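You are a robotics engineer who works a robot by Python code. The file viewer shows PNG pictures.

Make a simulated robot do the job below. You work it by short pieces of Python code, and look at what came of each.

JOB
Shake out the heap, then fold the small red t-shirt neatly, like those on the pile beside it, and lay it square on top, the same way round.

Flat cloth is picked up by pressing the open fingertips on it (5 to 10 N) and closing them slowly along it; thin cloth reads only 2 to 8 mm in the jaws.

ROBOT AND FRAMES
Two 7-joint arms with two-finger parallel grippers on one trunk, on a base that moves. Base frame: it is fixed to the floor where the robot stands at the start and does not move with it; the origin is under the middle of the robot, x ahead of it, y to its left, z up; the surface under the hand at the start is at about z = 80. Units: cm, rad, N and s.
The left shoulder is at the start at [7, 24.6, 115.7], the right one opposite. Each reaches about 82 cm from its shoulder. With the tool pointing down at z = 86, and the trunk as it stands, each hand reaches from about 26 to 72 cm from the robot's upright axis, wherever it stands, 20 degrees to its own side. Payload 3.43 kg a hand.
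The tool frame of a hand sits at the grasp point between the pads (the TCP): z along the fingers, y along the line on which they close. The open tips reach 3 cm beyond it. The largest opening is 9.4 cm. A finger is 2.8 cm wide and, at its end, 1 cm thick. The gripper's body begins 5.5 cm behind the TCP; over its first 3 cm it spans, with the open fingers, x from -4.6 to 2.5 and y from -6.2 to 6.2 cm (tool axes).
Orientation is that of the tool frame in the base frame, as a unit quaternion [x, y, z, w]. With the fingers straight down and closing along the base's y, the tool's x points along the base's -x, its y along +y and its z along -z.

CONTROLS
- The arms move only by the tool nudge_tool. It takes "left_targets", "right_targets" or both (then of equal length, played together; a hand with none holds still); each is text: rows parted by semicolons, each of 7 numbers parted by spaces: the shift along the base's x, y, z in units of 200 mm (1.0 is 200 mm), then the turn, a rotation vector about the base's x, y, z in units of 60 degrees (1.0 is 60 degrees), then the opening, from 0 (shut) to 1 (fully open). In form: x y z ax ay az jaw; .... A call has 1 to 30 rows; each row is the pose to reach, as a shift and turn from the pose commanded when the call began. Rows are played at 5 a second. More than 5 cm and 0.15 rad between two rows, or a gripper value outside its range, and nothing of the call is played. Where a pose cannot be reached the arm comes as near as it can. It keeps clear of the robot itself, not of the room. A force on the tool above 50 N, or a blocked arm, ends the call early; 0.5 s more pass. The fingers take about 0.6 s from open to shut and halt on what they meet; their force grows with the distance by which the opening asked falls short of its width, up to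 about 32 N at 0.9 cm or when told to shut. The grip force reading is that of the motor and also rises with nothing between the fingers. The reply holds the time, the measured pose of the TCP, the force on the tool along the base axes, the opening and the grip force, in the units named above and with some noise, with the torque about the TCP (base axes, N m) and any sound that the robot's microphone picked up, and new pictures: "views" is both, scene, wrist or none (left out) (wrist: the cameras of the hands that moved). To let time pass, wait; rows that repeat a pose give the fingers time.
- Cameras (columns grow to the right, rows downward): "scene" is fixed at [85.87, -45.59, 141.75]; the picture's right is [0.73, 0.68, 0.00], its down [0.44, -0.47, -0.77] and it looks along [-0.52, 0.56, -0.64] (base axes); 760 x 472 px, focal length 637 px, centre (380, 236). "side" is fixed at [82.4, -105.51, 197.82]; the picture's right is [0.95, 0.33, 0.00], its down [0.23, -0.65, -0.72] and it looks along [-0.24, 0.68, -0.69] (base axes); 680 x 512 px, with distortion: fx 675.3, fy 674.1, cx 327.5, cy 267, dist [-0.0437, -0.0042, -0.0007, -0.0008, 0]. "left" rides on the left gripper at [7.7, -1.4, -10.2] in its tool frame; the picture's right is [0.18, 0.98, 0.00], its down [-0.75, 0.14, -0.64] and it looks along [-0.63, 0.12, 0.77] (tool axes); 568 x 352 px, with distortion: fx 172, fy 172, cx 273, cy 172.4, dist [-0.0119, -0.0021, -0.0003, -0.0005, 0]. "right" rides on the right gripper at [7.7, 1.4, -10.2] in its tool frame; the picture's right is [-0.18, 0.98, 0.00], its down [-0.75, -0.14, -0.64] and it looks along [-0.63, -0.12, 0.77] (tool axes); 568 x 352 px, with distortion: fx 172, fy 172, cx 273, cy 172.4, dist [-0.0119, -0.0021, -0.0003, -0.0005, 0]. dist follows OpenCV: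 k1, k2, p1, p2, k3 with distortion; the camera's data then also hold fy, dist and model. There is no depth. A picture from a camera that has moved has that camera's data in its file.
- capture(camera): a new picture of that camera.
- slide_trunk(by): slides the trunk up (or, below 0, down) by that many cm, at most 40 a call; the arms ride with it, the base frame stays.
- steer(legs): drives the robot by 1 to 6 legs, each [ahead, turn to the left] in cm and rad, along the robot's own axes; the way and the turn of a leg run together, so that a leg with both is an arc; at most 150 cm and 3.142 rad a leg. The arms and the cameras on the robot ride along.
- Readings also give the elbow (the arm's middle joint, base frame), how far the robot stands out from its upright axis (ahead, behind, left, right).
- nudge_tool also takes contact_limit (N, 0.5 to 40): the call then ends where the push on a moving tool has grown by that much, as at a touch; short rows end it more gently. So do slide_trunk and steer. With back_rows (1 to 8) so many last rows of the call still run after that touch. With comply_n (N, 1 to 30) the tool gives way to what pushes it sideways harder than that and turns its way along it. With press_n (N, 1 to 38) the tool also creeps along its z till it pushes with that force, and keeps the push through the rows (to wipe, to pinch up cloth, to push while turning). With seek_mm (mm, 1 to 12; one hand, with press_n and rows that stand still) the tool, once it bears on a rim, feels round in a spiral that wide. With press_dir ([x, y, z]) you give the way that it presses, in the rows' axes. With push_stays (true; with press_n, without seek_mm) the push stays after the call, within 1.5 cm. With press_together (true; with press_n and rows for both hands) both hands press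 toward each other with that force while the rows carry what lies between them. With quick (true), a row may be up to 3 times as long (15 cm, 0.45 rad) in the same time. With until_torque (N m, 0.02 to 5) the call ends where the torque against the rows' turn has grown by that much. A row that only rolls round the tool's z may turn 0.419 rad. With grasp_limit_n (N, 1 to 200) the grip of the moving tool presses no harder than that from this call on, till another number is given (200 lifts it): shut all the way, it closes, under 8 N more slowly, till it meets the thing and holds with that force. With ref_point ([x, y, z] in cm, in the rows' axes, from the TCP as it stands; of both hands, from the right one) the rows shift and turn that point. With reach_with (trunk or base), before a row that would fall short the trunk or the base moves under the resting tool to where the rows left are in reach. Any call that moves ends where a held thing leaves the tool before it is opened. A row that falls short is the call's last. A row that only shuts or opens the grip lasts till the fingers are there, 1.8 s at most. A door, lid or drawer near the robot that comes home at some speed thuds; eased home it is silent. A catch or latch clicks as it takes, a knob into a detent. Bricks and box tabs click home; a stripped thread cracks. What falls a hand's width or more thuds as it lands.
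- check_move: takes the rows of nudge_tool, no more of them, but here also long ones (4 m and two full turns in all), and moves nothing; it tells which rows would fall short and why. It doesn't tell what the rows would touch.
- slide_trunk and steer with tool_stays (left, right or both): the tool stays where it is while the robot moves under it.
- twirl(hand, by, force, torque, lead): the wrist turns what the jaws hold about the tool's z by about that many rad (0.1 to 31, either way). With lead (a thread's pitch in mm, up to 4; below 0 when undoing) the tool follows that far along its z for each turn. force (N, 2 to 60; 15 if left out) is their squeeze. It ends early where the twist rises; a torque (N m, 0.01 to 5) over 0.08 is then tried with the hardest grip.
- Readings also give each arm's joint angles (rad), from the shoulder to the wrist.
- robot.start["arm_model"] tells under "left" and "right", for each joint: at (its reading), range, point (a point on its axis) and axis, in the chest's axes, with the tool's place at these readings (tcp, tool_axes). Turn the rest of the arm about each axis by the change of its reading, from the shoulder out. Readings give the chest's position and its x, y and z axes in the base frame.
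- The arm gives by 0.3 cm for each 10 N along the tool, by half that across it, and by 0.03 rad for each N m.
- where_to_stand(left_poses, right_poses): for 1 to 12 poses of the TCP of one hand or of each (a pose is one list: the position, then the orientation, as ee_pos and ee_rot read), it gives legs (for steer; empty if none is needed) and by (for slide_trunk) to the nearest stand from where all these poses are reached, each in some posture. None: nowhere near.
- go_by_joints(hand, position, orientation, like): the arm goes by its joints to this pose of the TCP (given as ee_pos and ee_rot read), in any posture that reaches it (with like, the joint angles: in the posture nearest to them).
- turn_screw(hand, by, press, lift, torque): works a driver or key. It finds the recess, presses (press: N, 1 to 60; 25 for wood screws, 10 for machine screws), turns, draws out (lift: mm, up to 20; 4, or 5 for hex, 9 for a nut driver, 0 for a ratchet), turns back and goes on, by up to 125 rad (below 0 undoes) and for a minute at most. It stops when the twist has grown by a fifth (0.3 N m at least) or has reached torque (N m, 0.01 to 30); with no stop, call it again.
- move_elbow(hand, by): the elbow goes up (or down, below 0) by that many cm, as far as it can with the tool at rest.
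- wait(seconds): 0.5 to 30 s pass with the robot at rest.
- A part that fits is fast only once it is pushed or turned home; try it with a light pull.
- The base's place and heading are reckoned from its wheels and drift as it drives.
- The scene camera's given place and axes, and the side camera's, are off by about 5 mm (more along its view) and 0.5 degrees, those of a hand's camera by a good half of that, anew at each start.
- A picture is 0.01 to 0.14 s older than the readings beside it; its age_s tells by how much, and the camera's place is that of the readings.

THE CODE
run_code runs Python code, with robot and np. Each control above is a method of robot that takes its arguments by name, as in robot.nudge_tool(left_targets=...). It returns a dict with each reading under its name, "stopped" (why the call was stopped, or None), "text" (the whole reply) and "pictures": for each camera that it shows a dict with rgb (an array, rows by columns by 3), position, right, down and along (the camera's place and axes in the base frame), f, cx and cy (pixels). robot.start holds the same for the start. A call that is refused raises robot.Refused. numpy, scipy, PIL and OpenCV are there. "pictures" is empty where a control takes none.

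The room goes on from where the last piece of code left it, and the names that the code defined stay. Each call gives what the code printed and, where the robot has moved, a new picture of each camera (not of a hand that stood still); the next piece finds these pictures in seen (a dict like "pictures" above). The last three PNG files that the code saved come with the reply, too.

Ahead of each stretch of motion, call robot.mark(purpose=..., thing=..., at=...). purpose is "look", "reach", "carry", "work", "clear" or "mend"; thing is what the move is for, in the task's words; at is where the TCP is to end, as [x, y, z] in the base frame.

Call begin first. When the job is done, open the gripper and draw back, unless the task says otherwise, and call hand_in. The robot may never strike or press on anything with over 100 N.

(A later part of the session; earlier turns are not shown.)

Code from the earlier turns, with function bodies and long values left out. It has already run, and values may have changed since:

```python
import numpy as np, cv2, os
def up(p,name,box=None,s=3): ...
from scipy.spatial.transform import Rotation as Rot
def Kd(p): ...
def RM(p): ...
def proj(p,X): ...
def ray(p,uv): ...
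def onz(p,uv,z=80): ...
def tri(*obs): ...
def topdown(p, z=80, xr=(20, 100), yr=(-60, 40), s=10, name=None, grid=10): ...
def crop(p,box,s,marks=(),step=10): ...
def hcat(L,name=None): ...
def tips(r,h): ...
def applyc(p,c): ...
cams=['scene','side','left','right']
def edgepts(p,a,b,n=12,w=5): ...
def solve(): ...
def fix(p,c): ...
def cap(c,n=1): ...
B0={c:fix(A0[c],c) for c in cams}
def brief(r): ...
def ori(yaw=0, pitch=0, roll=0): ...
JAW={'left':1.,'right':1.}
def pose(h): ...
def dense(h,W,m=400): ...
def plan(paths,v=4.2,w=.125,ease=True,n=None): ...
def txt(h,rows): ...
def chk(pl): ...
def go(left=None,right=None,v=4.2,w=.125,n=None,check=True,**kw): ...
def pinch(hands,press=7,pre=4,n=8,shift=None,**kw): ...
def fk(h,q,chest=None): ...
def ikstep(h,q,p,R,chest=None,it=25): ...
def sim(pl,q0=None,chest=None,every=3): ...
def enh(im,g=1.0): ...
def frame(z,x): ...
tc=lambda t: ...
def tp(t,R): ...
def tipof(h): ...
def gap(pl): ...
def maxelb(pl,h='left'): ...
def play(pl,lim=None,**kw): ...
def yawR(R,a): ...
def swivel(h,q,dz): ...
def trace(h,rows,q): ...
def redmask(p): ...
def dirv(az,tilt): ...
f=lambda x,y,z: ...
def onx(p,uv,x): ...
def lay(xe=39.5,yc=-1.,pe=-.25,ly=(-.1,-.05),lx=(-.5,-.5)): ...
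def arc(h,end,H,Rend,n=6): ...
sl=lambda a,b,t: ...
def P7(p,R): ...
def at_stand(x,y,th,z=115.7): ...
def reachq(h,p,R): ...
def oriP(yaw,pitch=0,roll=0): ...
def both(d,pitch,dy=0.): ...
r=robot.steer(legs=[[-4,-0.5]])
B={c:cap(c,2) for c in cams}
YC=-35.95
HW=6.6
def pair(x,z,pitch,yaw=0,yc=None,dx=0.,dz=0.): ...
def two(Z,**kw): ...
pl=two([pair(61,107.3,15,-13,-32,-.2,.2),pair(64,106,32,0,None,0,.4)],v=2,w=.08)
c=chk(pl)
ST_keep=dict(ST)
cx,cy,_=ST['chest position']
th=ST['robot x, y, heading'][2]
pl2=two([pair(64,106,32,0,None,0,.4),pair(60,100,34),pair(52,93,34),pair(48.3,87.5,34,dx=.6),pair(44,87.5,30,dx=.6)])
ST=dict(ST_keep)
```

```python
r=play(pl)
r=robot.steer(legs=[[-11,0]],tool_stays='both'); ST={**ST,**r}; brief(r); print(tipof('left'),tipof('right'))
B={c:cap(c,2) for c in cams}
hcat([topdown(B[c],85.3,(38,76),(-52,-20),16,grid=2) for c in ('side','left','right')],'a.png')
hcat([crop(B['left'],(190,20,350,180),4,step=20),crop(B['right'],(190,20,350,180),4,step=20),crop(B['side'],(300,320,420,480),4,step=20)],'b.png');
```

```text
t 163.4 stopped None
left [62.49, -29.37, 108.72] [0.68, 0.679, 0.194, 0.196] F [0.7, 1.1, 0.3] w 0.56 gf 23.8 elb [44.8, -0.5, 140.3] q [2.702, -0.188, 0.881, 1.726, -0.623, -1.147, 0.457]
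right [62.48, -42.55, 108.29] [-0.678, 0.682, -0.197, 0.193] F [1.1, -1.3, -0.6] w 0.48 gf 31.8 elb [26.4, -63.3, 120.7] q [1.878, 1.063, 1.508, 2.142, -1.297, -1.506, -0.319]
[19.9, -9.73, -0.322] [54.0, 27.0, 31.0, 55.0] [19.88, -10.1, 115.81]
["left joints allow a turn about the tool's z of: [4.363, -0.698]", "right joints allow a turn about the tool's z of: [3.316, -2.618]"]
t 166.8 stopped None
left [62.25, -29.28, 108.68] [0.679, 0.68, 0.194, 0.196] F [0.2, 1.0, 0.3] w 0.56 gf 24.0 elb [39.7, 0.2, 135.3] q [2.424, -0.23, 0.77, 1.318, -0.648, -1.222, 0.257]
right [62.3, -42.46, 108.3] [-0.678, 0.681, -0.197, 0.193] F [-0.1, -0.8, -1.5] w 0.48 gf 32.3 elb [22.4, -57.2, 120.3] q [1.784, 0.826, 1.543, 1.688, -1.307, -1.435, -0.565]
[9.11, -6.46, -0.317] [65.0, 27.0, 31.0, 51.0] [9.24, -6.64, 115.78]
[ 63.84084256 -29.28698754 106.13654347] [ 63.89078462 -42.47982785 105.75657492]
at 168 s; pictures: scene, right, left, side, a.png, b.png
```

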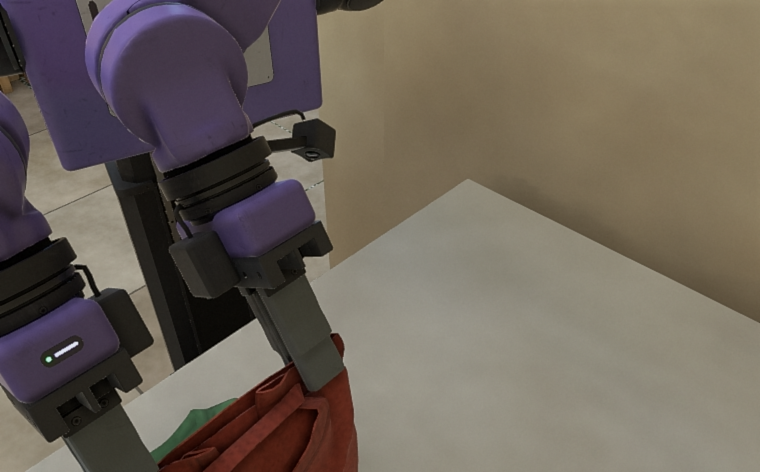

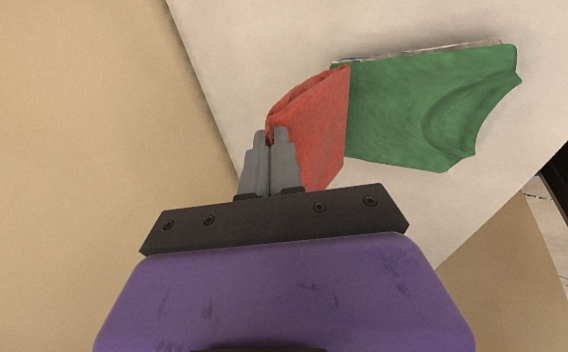

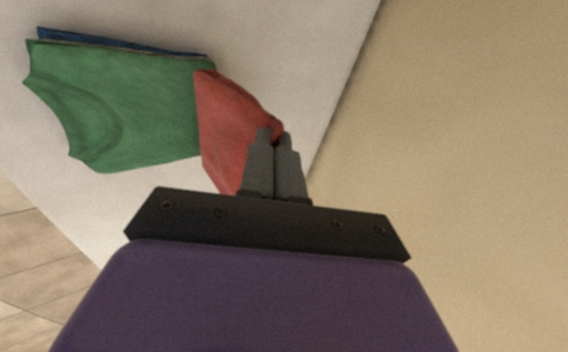

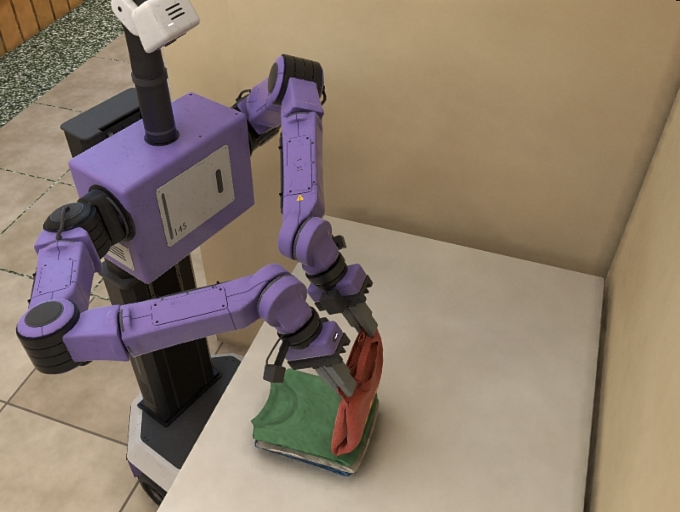

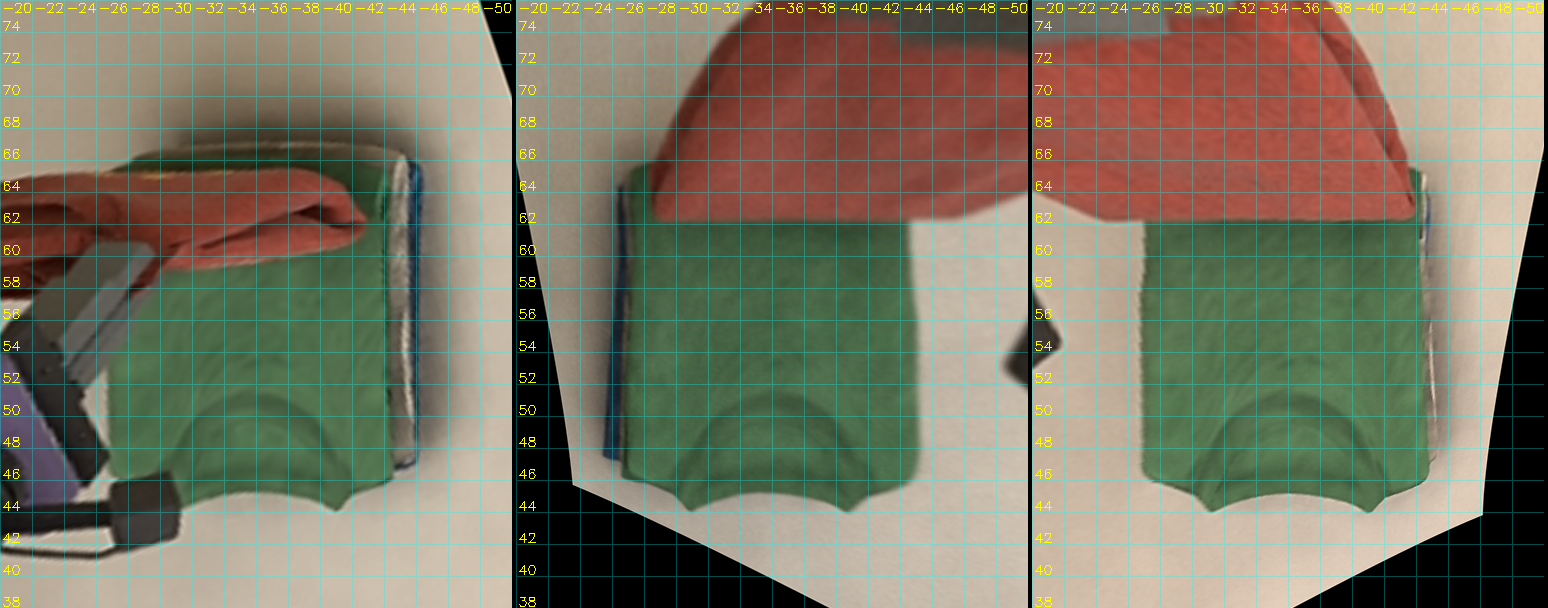

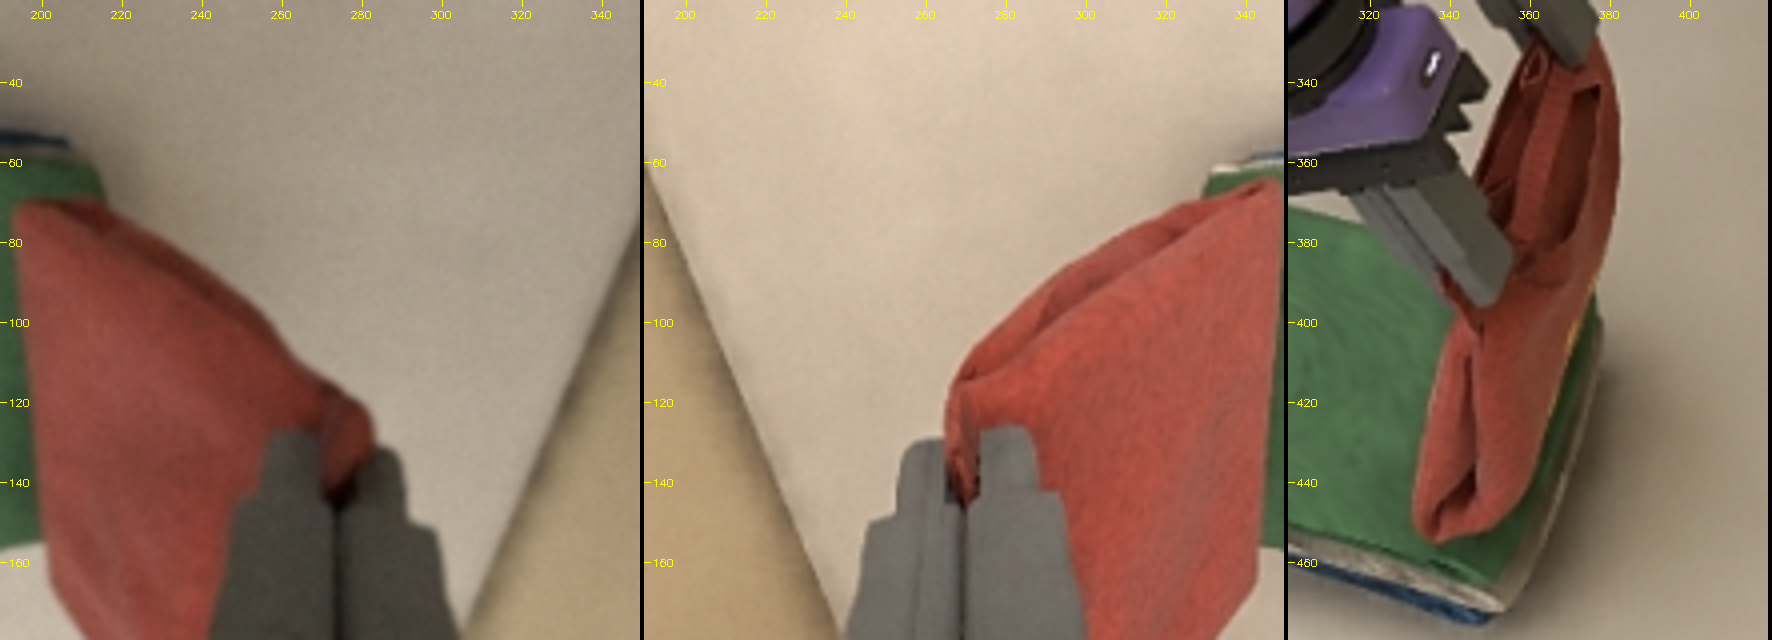

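```python
print('R corner',tri((B['right'],(347,64)),(B['side'],(337,455))), tri((B['left'],(202,163)),(B['right'],(348,66))))
print('L corner',tri((B['left'],(193,71)),(B['right'],(342,168))))
print('R belly',tri((B['right'],(325,70)),(B['side'],(354,448))))
for nm,u,v in [('collarL',(69,155),(521,82)),('collarL',(24,80),(474,155))]:
    print(nm,tri((B['left'],u),(B['right'],v)))
```

```text
R corner (array([ 62.55, -44.17,  87.27]), [0.29, 0.29]) (array([ 61.85, -44.34,  88.29]), [0.1, 0.1])
L corner (array([ 61.28, -27.69,  90.01]), [0.01, 0.01])
R belly (array([ 65.21, -43.71,  89.72]), [0.8, 0.8])
collarL (array([ 43.93, -40.9 ,  85.04]), [0.06, 0.06])
collarL (array([ 44.01, -30.75,  84.79]), [0.15, 0.15])
at 168 s; pictures: none, as the robot has not moved
```

```python
YC=-35.85
Z=[pair(66.3,104.6,34,0,None,0,.2),pair(66.0,102.2,36,0,None,0,0)]
for a,rad in [(15,16.2),(32,16.3),(50,16.5),(68,16.7),(83,16.7)]:
    Z.append(pair(64.8-rad*np.sin(np.radians(a)),85.5+rad*np.cos(np.radians(a)),38,0,None,.5*a/83,0))
pl=two(Z,v=1.7); c=chk(pl); print(c,len(pl['left']),Z[-1][0][0])
robot.mark(purpose='carry',thing='the folded red t-shirt, onto the pile',at=list(Z[-1][0][0]))
if 'every row' in c:
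    r=play(pl); print(tipof('left'),tipof('right'))
    B={c:cap(c,2) for c in cams}
    hcat([topdown(B[c],86.3,(38,72),(-52,-20),16,grid=2) for c in ('side','left','right')],'a.png')
    hcat([crop(B['side'],(235,350,395,490),5,step=20),crop(B['scene'],(100,310,360,472),4,step=20)],'b.png');
```

```text
every row is in reach 20 [ 46.12749484 -29.25        89.8992503 ]
t 172.2 stopped None
left [46.02, -29.23, 90.1] [0.668, 0.667, 0.232, 0.235] F [-0.1, 0.4, 3.3] w 0.56 gf 24.8 elb [45.0, -3.4, 123.6] q [1.918, -0.276, 1.047, 1.672, -1.347, -1.614, 1.232]
right [46.54, -42.38, 90.16] [0.669, -0.667, 0.232, -0.232] F [1.5, -1.2, 4.3] w 0.52 gf 32.0 elb [8.5, -61.2, 113.9] q [1.452, 1.333, 1.321, 2.323, -2.131, -1.014, -0.328]
[9.12, -6.46, -0.317] [50.0, 27.0, 31.0, 59.0] [9.11, -6.56, 115.75]
["left joints allow a turn about the tool's z of: [4.189, -1.571]", "right joints allow a turn about the tool's z of: [3.316, -3.84]"]
[ 47.89002306 -29.24341383  87.75418802] [ 48.39952977 -42.37721627  87.80582471]
at 176 s; pictures: scene, right, left, side, a.png, b.png
```

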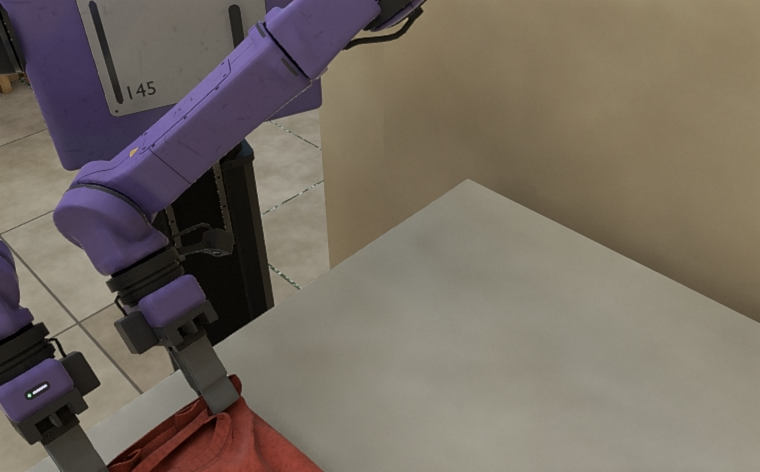

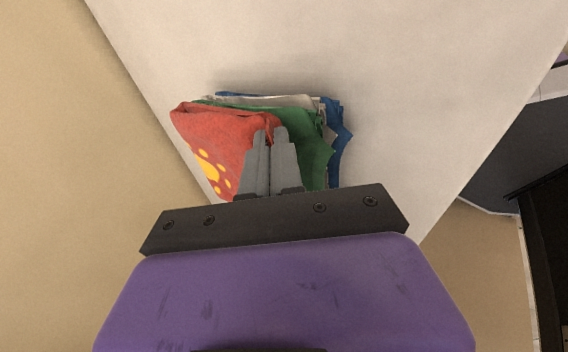

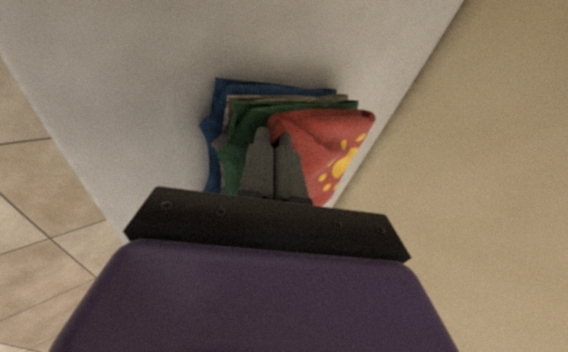

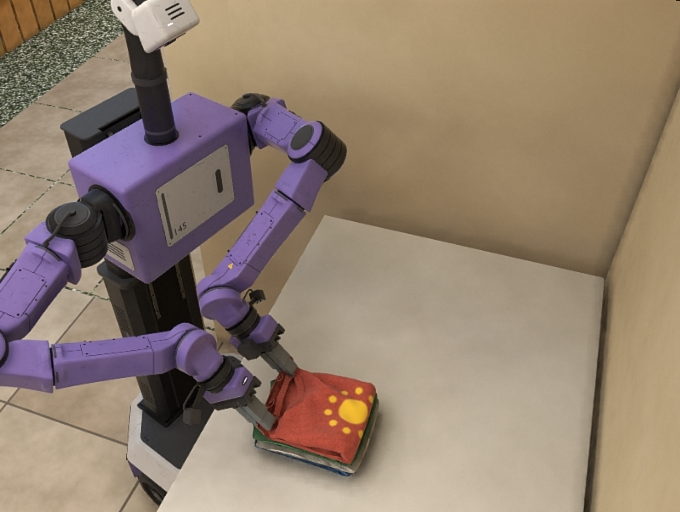

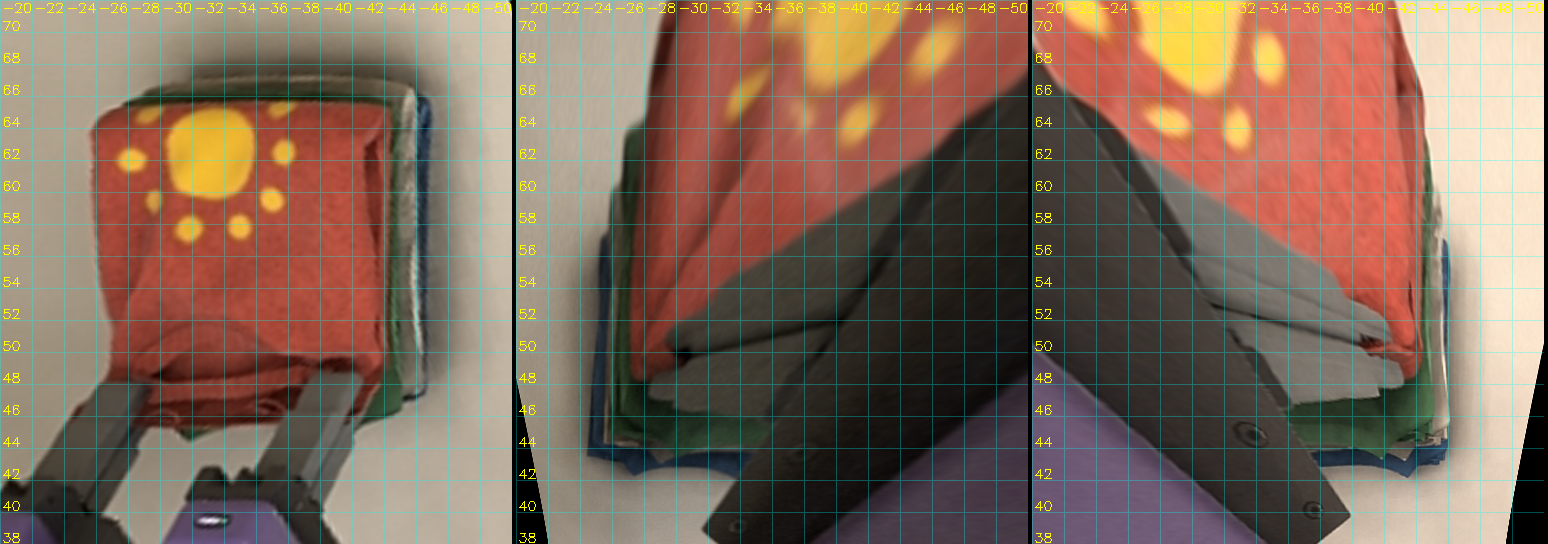

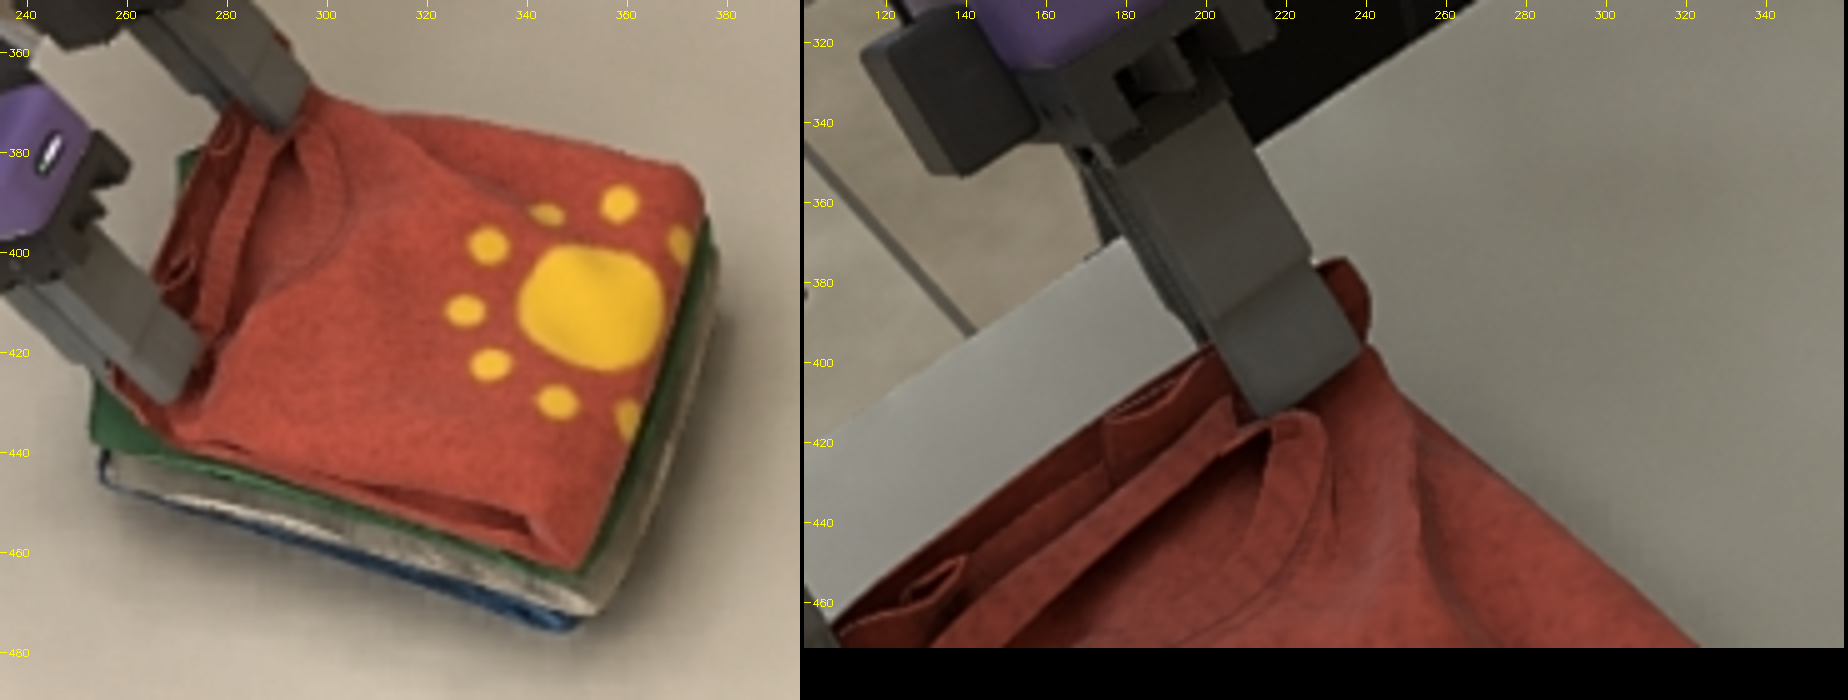

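```python
pL,RL=pose('left');pR,RR=pose('right')
seq=[([0,0,-.4],0.),([0,0,-.4],.15),([0,0,-.4],.26),([-1,0,-.5],.26),([-2.4,0,-.6],.26),([-3.8,0,-.6],.26),([-5.2,0,-.4],.26),([-6.2,0,.8],.28),([-6.4,0,3.5],.35),([-5,0,7],.45),([-3.5,0,9],.5)]
ps=[38]*7+[36,30,22,17]
t1=tipof('left');t2=tipof('right')
pl={'left':[(tp(t1+np.array(d_),oriP(-90,a)),oriP(-90,a),j) for (d_,j),a in zip(seq,ps)],'right':[(tp(t2+np.array(d_),oriP(90,a)),oriP(90,a),j) for (d_,j),a in zip(seq,ps)]}
c=chk(pl); print(c)
for h in pl:
    E,er,Q=trace(h,pl[h],np.array(ST[h+'_joint angles'])); print(h,er,Q[:,3].round(2))
```

```text
every row is in reach
left 0.01636060191476965 [1.66 1.66 1.66 1.67 1.68 1.69 1.71 1.73 1.75 1.72 1.68]
right 1.9069833710709807 [2.31 2.31 2.31 2.35 2.39 2.43 2.43 2.43 2.43 2.38 2.26]
at 181 s; pictures: scene, side
```

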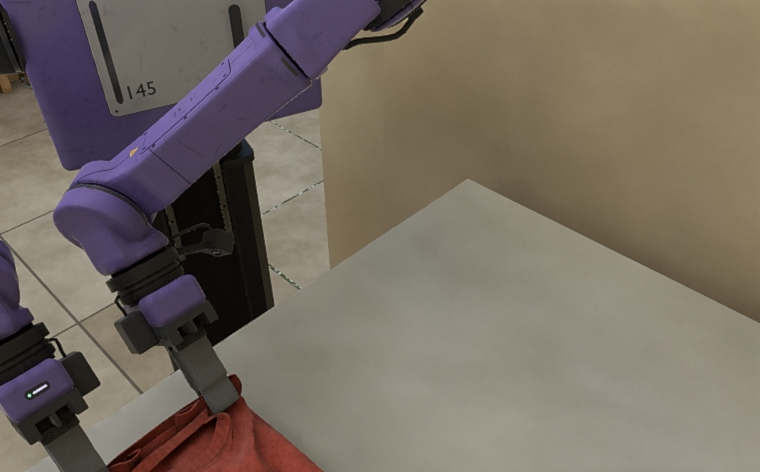

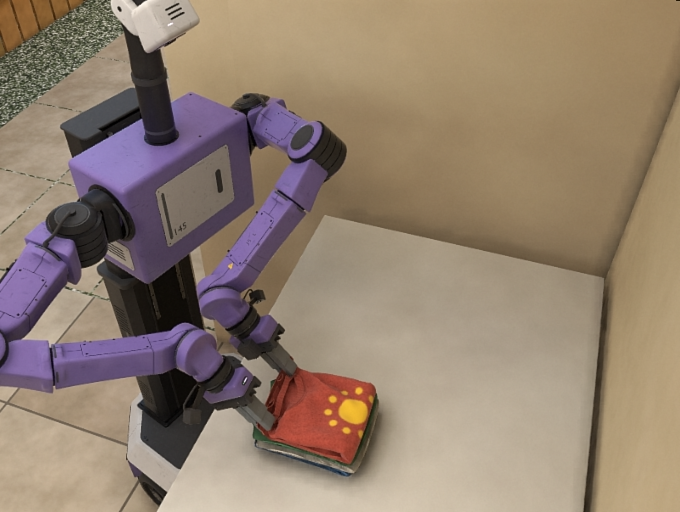

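```python
robot.mark(purpose='clear',thing='the folded red t-shirt on the pile',at=list(pl['left'][-1][0]))
r=play(pl)
B={c:cap(c,3) for c in cams}
hcat([topdown(B[c],87,(38,72),(-52,-20),16,grid=2) for c in ('side','left','right')],'a.png')
hcat([crop(B['side'],(235,350,395,490),5,step=20),crop(B['scene'],(100,330,360,472),4,step=20)],'b.png');
```

```text
t 185.5 stopped None
left [43.6, -29.14, 99.37] [0.7, 0.7, 0.101, 0.099] F [1.1, 0.6, 0.7] w 4.72 gf 0.1 elb [48.9, 2.2, 123.0] q [1.838, -0.031, 1.417, 1.679, -1.004, -1.826, 1.021]
right [44.07, -42.42, 99.45] [0.7, -0.699, 0.102, -0.102] F [0.7, -0.5, -0.4] w 4.68 gf 0.0 elb [10.8, -61.1, 117.3] q [1.712, 1.26, 1.48, 2.26, -1.211, -1.618, -0.389]
[9.12, -6.46, -0.317] [49.0, 27.0, 31.0, 58.0] [9.21, -6.62, 115.87]
["left joints allow a turn about the tool's z of: [4.538, -2.269]", "right joints allow a turn about the tool's z of: [3.316, -2.618]"]
at 186 s; pictures: scene, right, left, side, a.png, b.png
```

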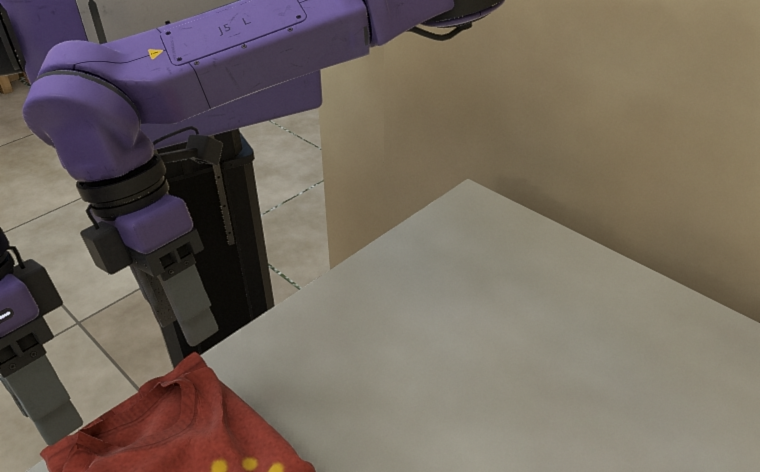

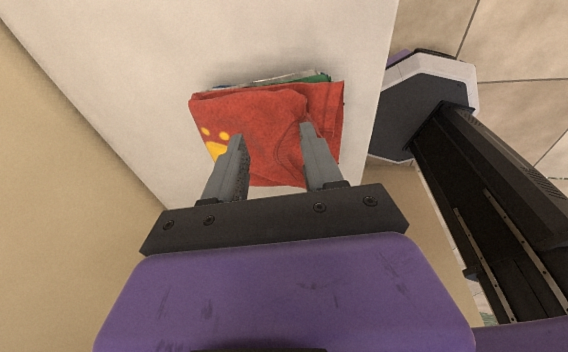

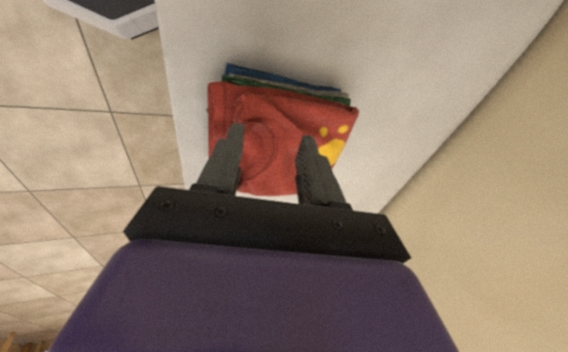

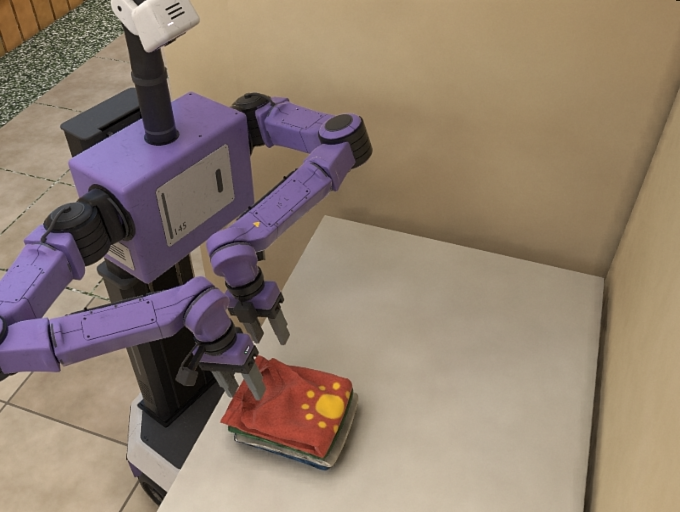

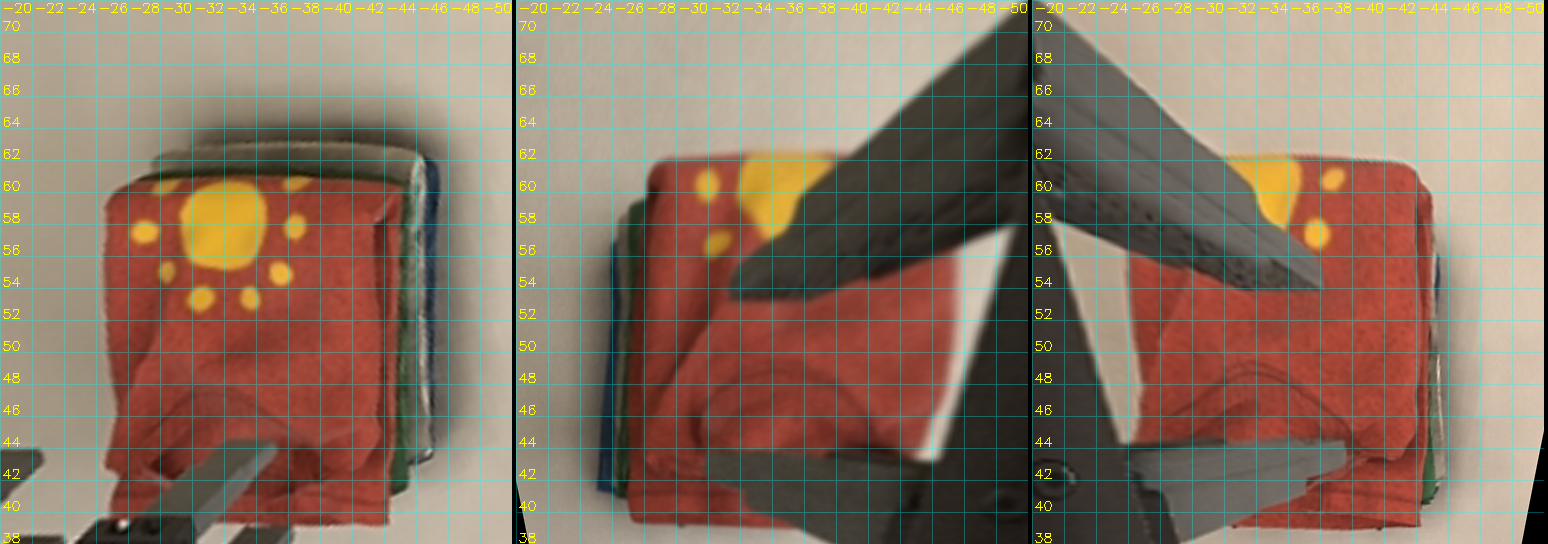

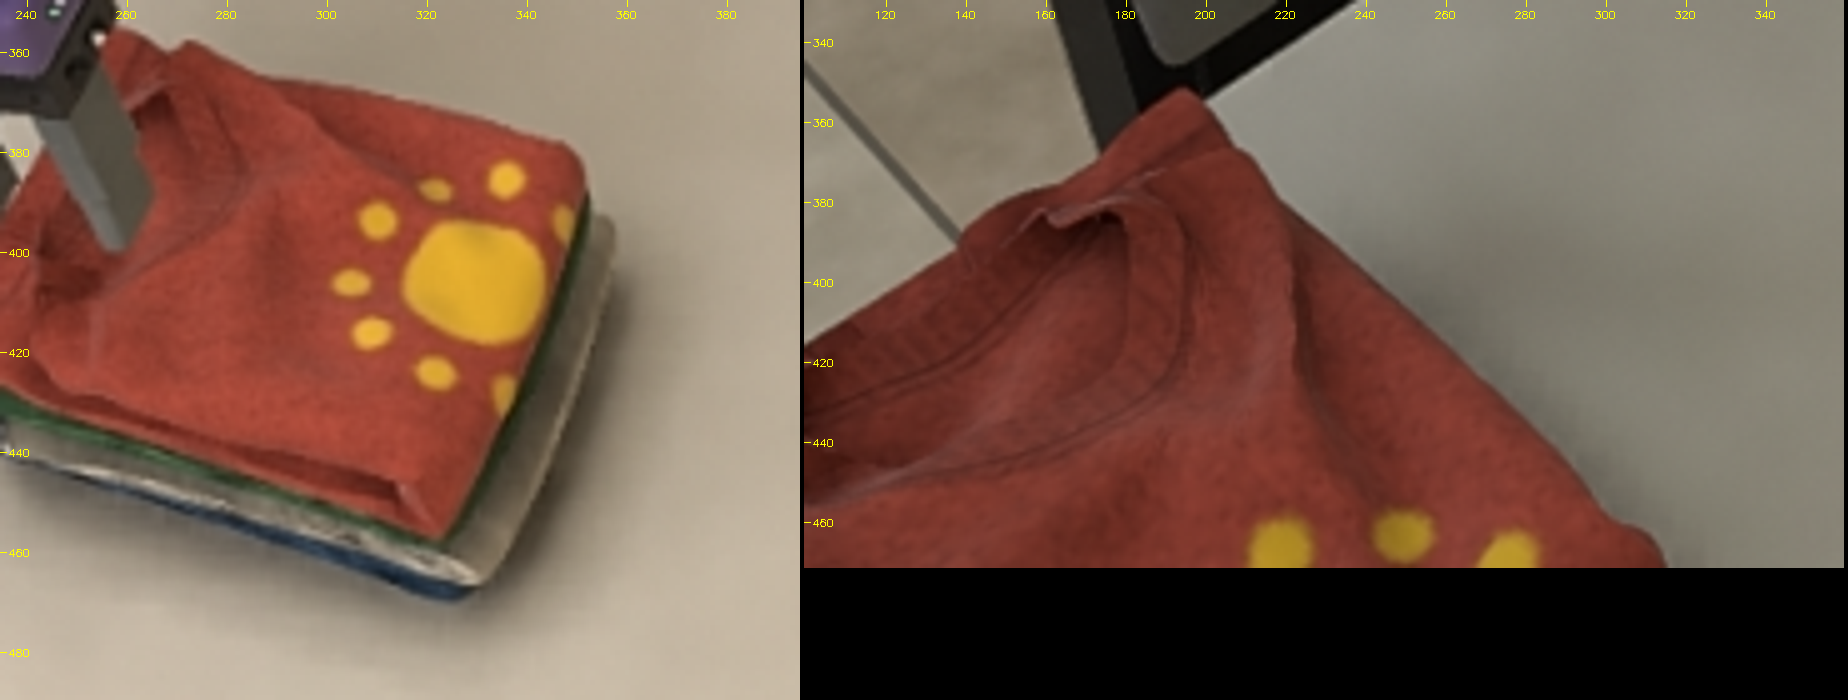

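```python
hcat([crop(B['left'],(195,50,375,205),5,step=10),crop(B['right'],(175,55,355,205),5,step=10)],'a.png')
hcat([crop(B['side'],(210,345,370,480),6,step=10),crop(B['scene'],(30,340,270,472),4,step=20)],'b.png')
hcat([topdown(B0['side'],80.5,(35,72),(-52,-18),16,grid=2),topdown(B['side'],80.5,(35,72),(-52,-18),16,grid=2),topdown(B['left'],80.8,(35,72),(-52,-18),16,grid=2)],'c.png');
```

```text
at 186 s; pictures: a.png, b.png, c.png
```

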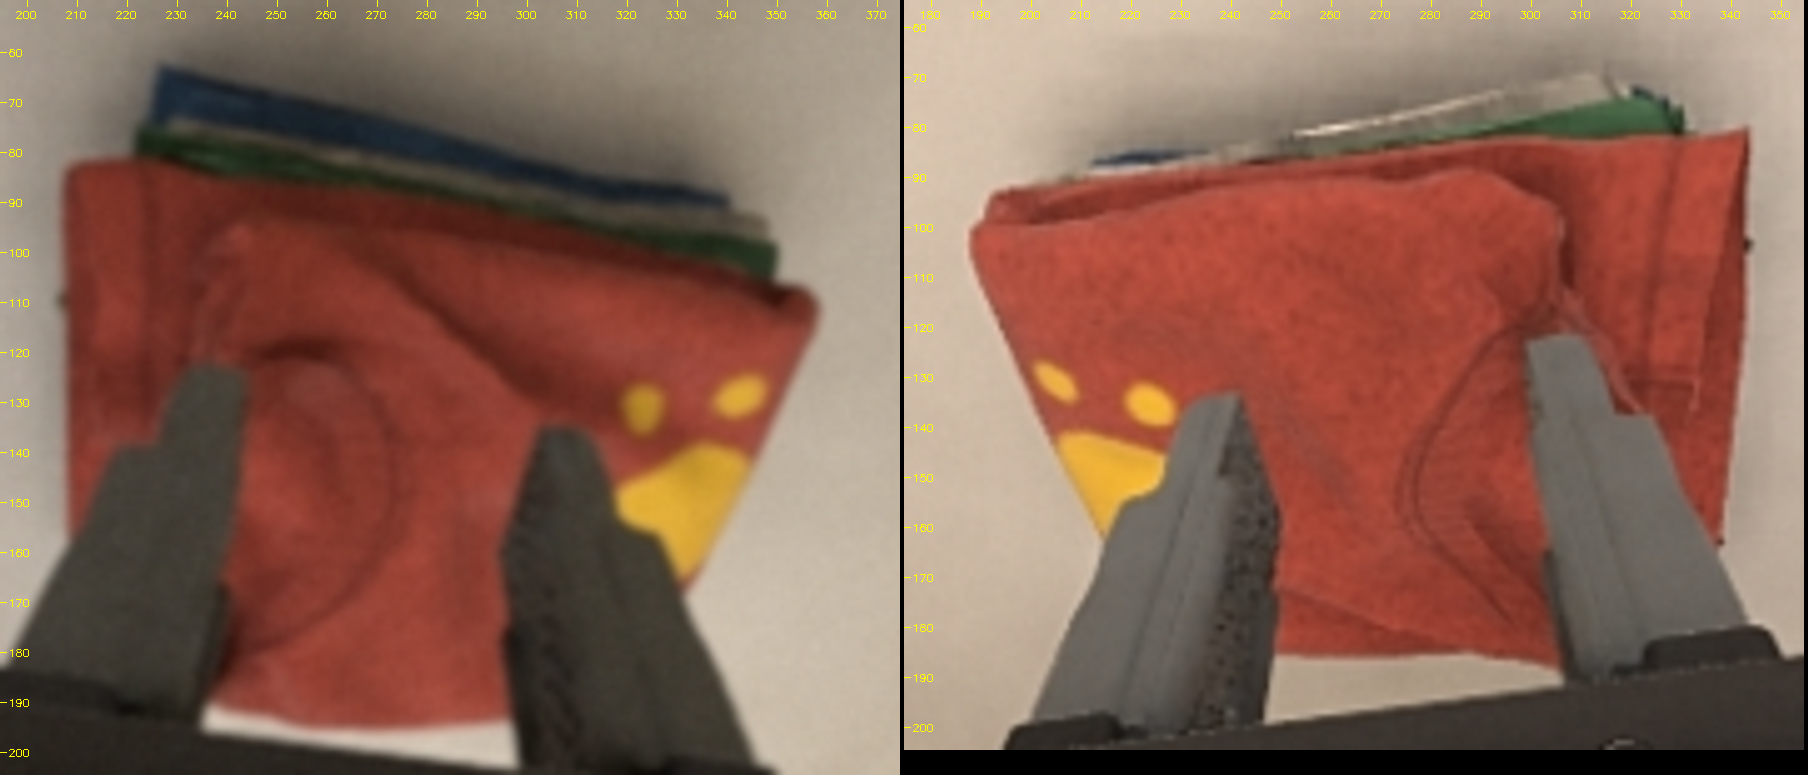

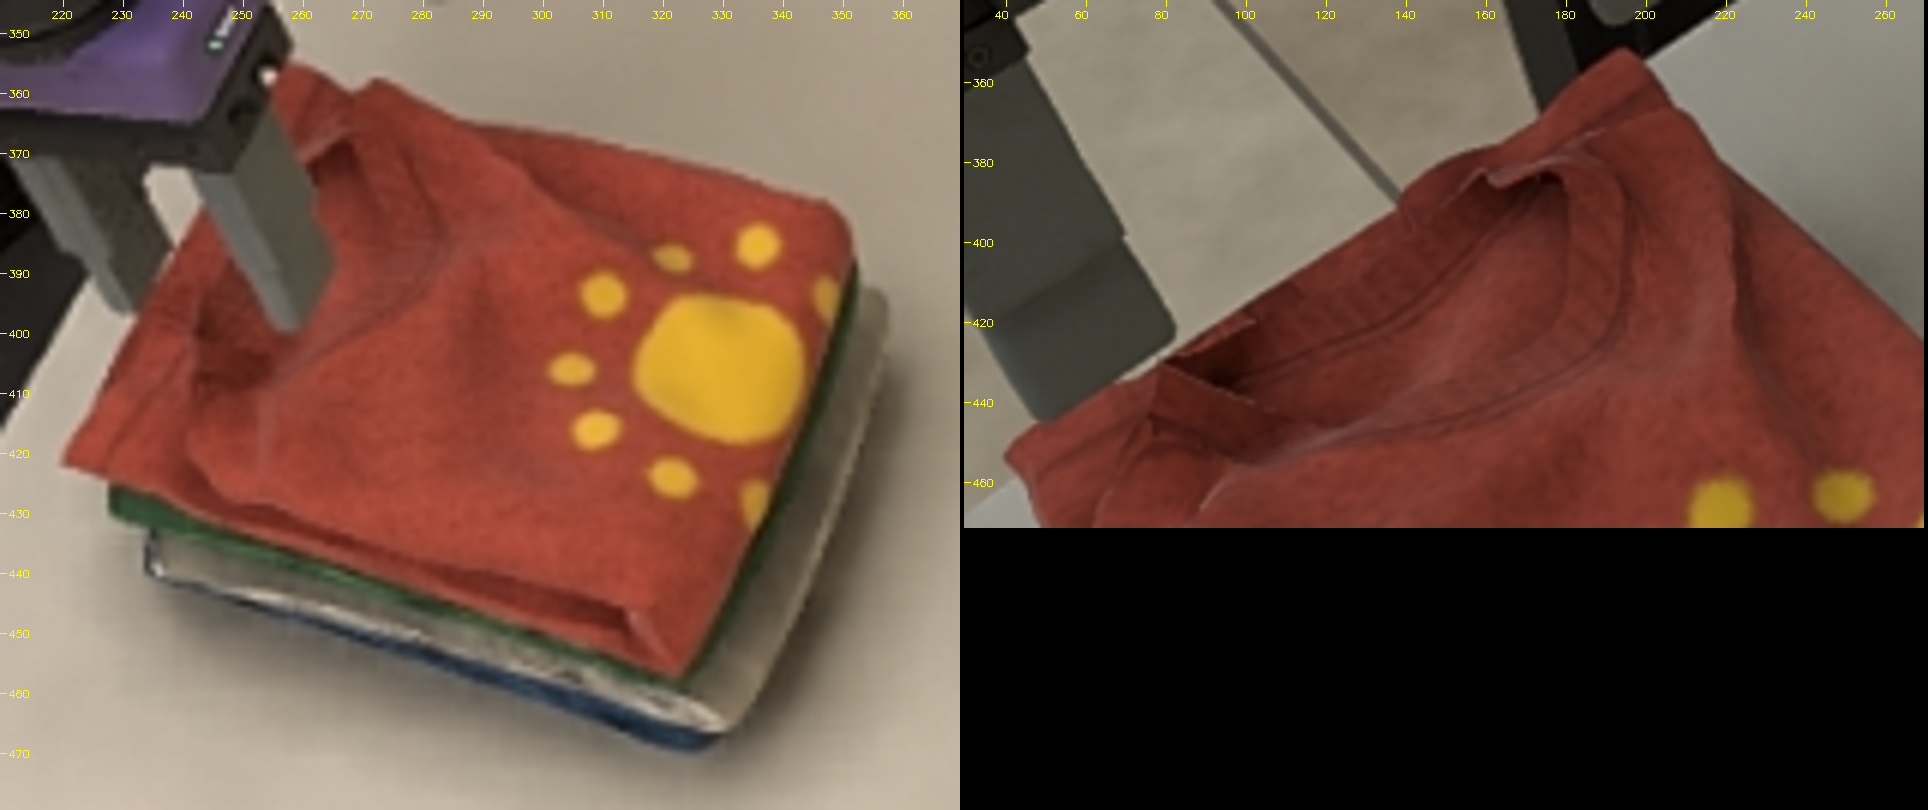

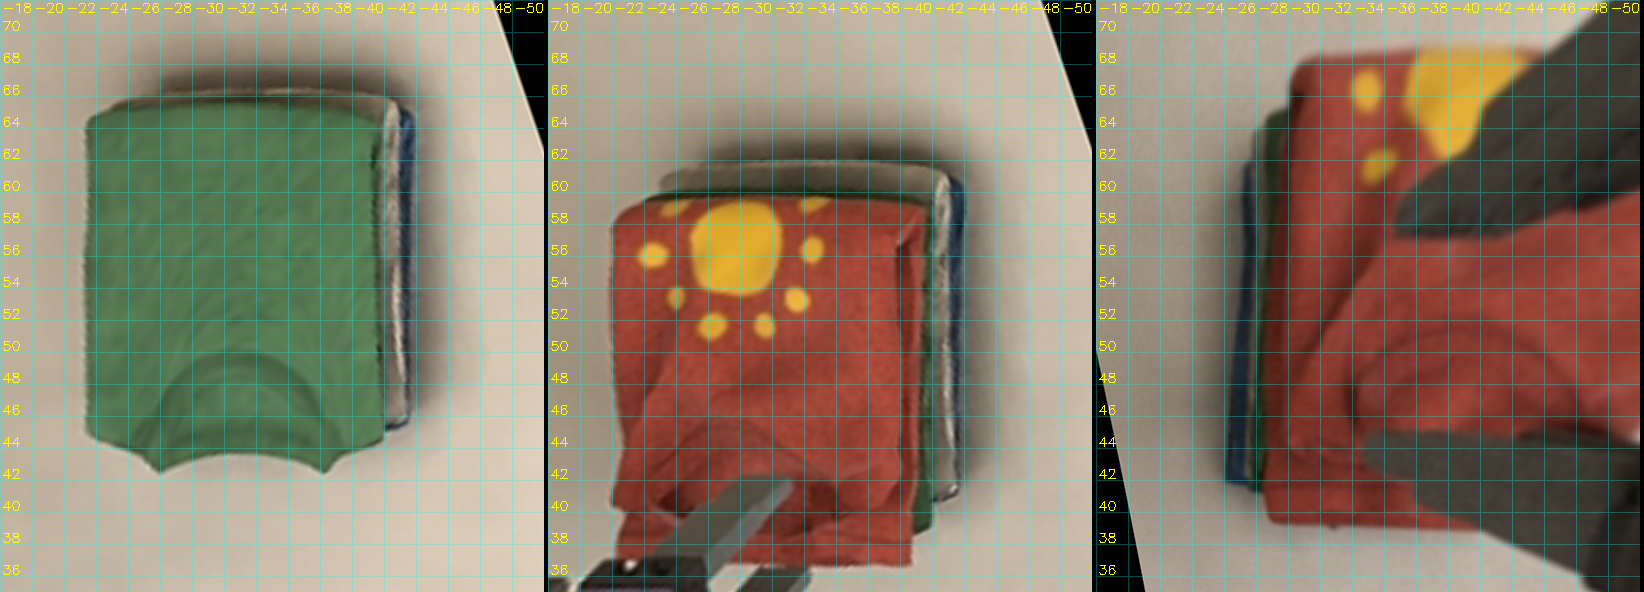

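```python
T={'hem L':[('left',(208,83)),('scene',(195,351)),('side',(258,354))],
'hem R':[('right',(343,80)),('scene',(40,453)),('side',(220,421))],
'green R':[('right',(330,77)),('side',(227.5,429))],
'shoulder L':[('left',(243,94)),('scene',(208,366)),('side',(272,358))],
'shoulder R':[('right',(305,96)),('side',(241,420))],
'collar L':[('scene',(158,381)),('side',(261,369))],
'collar R':[('scene',(79,429)),('side',(241.5,397))],
'green tip L':[('left',(206,110)),('right',(338,163))],
'dot1':[('left',(323,132)),('side',(321.5,387.5)),('scene',(249,463))],
'dot2':[('left',(343,129)),('side',(336,385.5))],
'dot3':[('right',(224,135)),('side',(322,424))],
'dot4':[('right',(205,131)),('side',(335.5,428))],
'dot5':[('scene',(219,467)),('side',(310,393.5))],
'fold R':[('right',(191,94)),('side',(323,457.5))],
'blue R':[('right',(321,72)),('side',(234,440))]}
for k,v in T.items(): print(k,tri(*[(B[c],u) for c,u in v]))
print(onz(B['right'],(344,103),85).round(1),onz(B['left'],(206,110),85).round(1),onz(B['left'],(222,75),85).round(1),onz(B['left'],(226.5,62),80.6).round(1),onz(B['left'],(358,110),87).round(1))
```

```text
hem L (array([ 39.66, -27.02,  87.4 ]), [0.27, 0.09, 0.18])
hem R (array([ 39.18, -44.1 ,  86.9 ]), [0.16, 0.08, 0.08])
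green R (array([ 40.64, -44.28,  85.22]), [0.05, 0.05])
shoulder L (array([ 43.22, -27.59,  88.3 ]), [0.11, 0.09, 0.07])
shoulder R (array([ 43.29, -43.24,  88.08]), [0.08, 0.08])
collar L (array([ 43.27, -32.78,  90.94]), [0.05, 0.05])
collar R (array([ 42.66, -40.47,  91.15]), [0.31, 0.31])
green tip L (array([ 39.02, -31.12,  85.11]), [0.0, 0.0])
dot1 (array([ 55.45, -31.64,  88.79]), [0.13, 0.02, 0.13])
dot2 (array([ 58.11, -30.76,  89.49]), [0.02, 0.02])
dot3 (array([ 57.73, -37.79,  86.39]), [0.19, 0.19])
dot4 (array([ 60.65, -38.73,  87.26]), [0.16, 0.16])
dot5 (array([ 53.75, -33.58,  88.6 ]), [0.02, 0.02])
fold R (array([ 60.37, -44.84,  86.71]), [0.06, 0.06])
blue R (array([ 41.85, -44.42,  82.25]), [0.07, 0.07])
[ 38.8 -41.   85. ] [ 39.  -31.2  85. ] [ 41.1 -26.7  85. ] [ 41.9 -26.   80.6] [ 61.6 -28.6  87. ]
at 186 s; pictures: none, as the robot has not moved
```

```python
B={c:cap(c) for c in ['scene','side','left','right']}
from PIL import Image
Image.fromarray(B['scene']['rgb']).save('s1.png');Image.fromarray(B['side']['rgb']).save('s2.png')
print(pose('left'),pose('right'),JAW)
```

```text
(array([ 43.6 , -29.14,  99.37]), Rotation.from_matrix(array([[-3.9999920e-04,  9.6000008e-01,  2.7999944e-01],
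                            [ 9.9999600e-01, -3.9999920e-04,  2.7999944e-03],
                            [ 2.7999944e-03,  2.7999944e-01, -9.5999608e-01]]))) (array([ 44.07, -42.42,  99.45]), Rotation.from_matrix(array([[ 1.39982730e-03, -9.58358390e-01,  2.85564769e-01],
                            [-9.99998999e-01, -1.39982730e-03,  2.04120635e-04],
                            [ 2.04120635e-04, -2.85564769e-01, -9.58359390e-01]]))) {'left': 0.5, 'right': 0.5}
at 186 s; pictures: s1.png, s2.png
```

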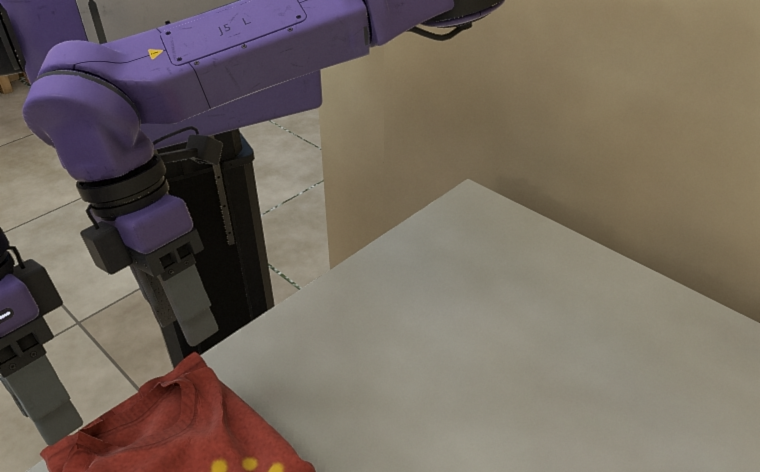

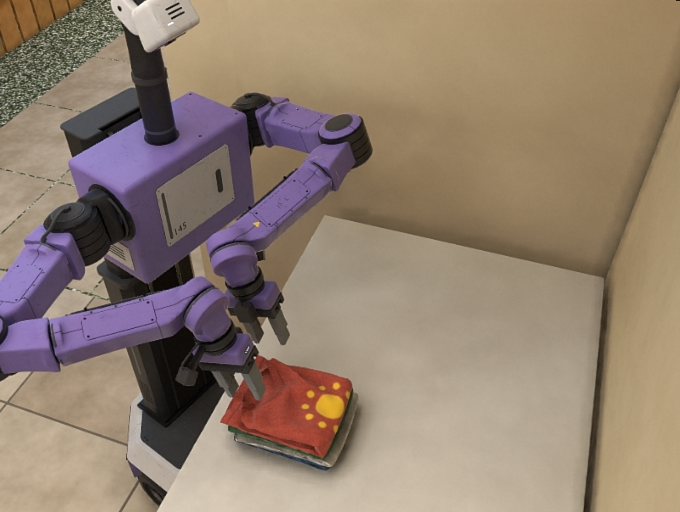

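```python
S=cap('side',4)
hcat([crop(B0['side'],(205,340,390,490),4),crop(S,(205,340,390,490),4)],'a.png')
L=cap('left',3);Rr=cap('right',3)
hcat([np.array(Image.fromarray(L['rgb']).resize((852,528),Image.BICUBIC)),np.array(Image.fromarray(Rr['rgb']).resize((852,528),Image.BICUBIC))],'b.png')
print(ST['left_joint angles'],ST['right_joint angles'])
print([ (j['range']) for j in robot.start['arm_model']['right']['joints']] if 'joints' in robot.start['arm_model']['right'] else robot.start['arm_model']['right'])
```

```text
[1.838, -0.031, 1.417, 1.679, -1.004, -1.826, 1.021] [1.712, 1.26, 1.48, 2.26, -1.211, -1.618, -0.389]
{'at': [2.62637, 1.0006, 0.83915, 2.25846, -0.51051, -1.7298, 1.54898], 'range': [[-1.15192, 2.96706], [-0.40143, 2.56563], [-2.56563, 2.56563], [0.03491, 2.51327], [-2.86234, 2.86234], [-2.86234, 2.86234], [-3.00197, 3.00197]], 'point': [[6.98, -17.69, 0.01], [6.98, -24.61, 0.01], [9.29, -31.92, 4.09], [17.32, -47.79, 14.26], [25.15, -39.93, 14.33], [36.96, -20.71, 11.35], [36.95, -20.71, 5.85]], 'axis': [[0.0, -1.0, 0.0001], [0.8703, -0.0001, -0.4926], [0.2659, -0.8418, 0.4698], [-0.3706, 0.3607, 0.8559], [0.5189, 0.8447, -0.1313], [0.8655, -0.0173, -0.5007], [-0.0006, 0.0005, -1.0]], 'slides': [False, False, False, False, False, False, False], 'tcp': [36.95, -20.71, -7.65], 'tool_axes': [[-1.0, -0.0015, 0.0006], [-0.0015, 1.0, 0.0005], [-0.0006, 0.0005, -1.0]]}
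at 186 s; pictures: a.png, b.png
```

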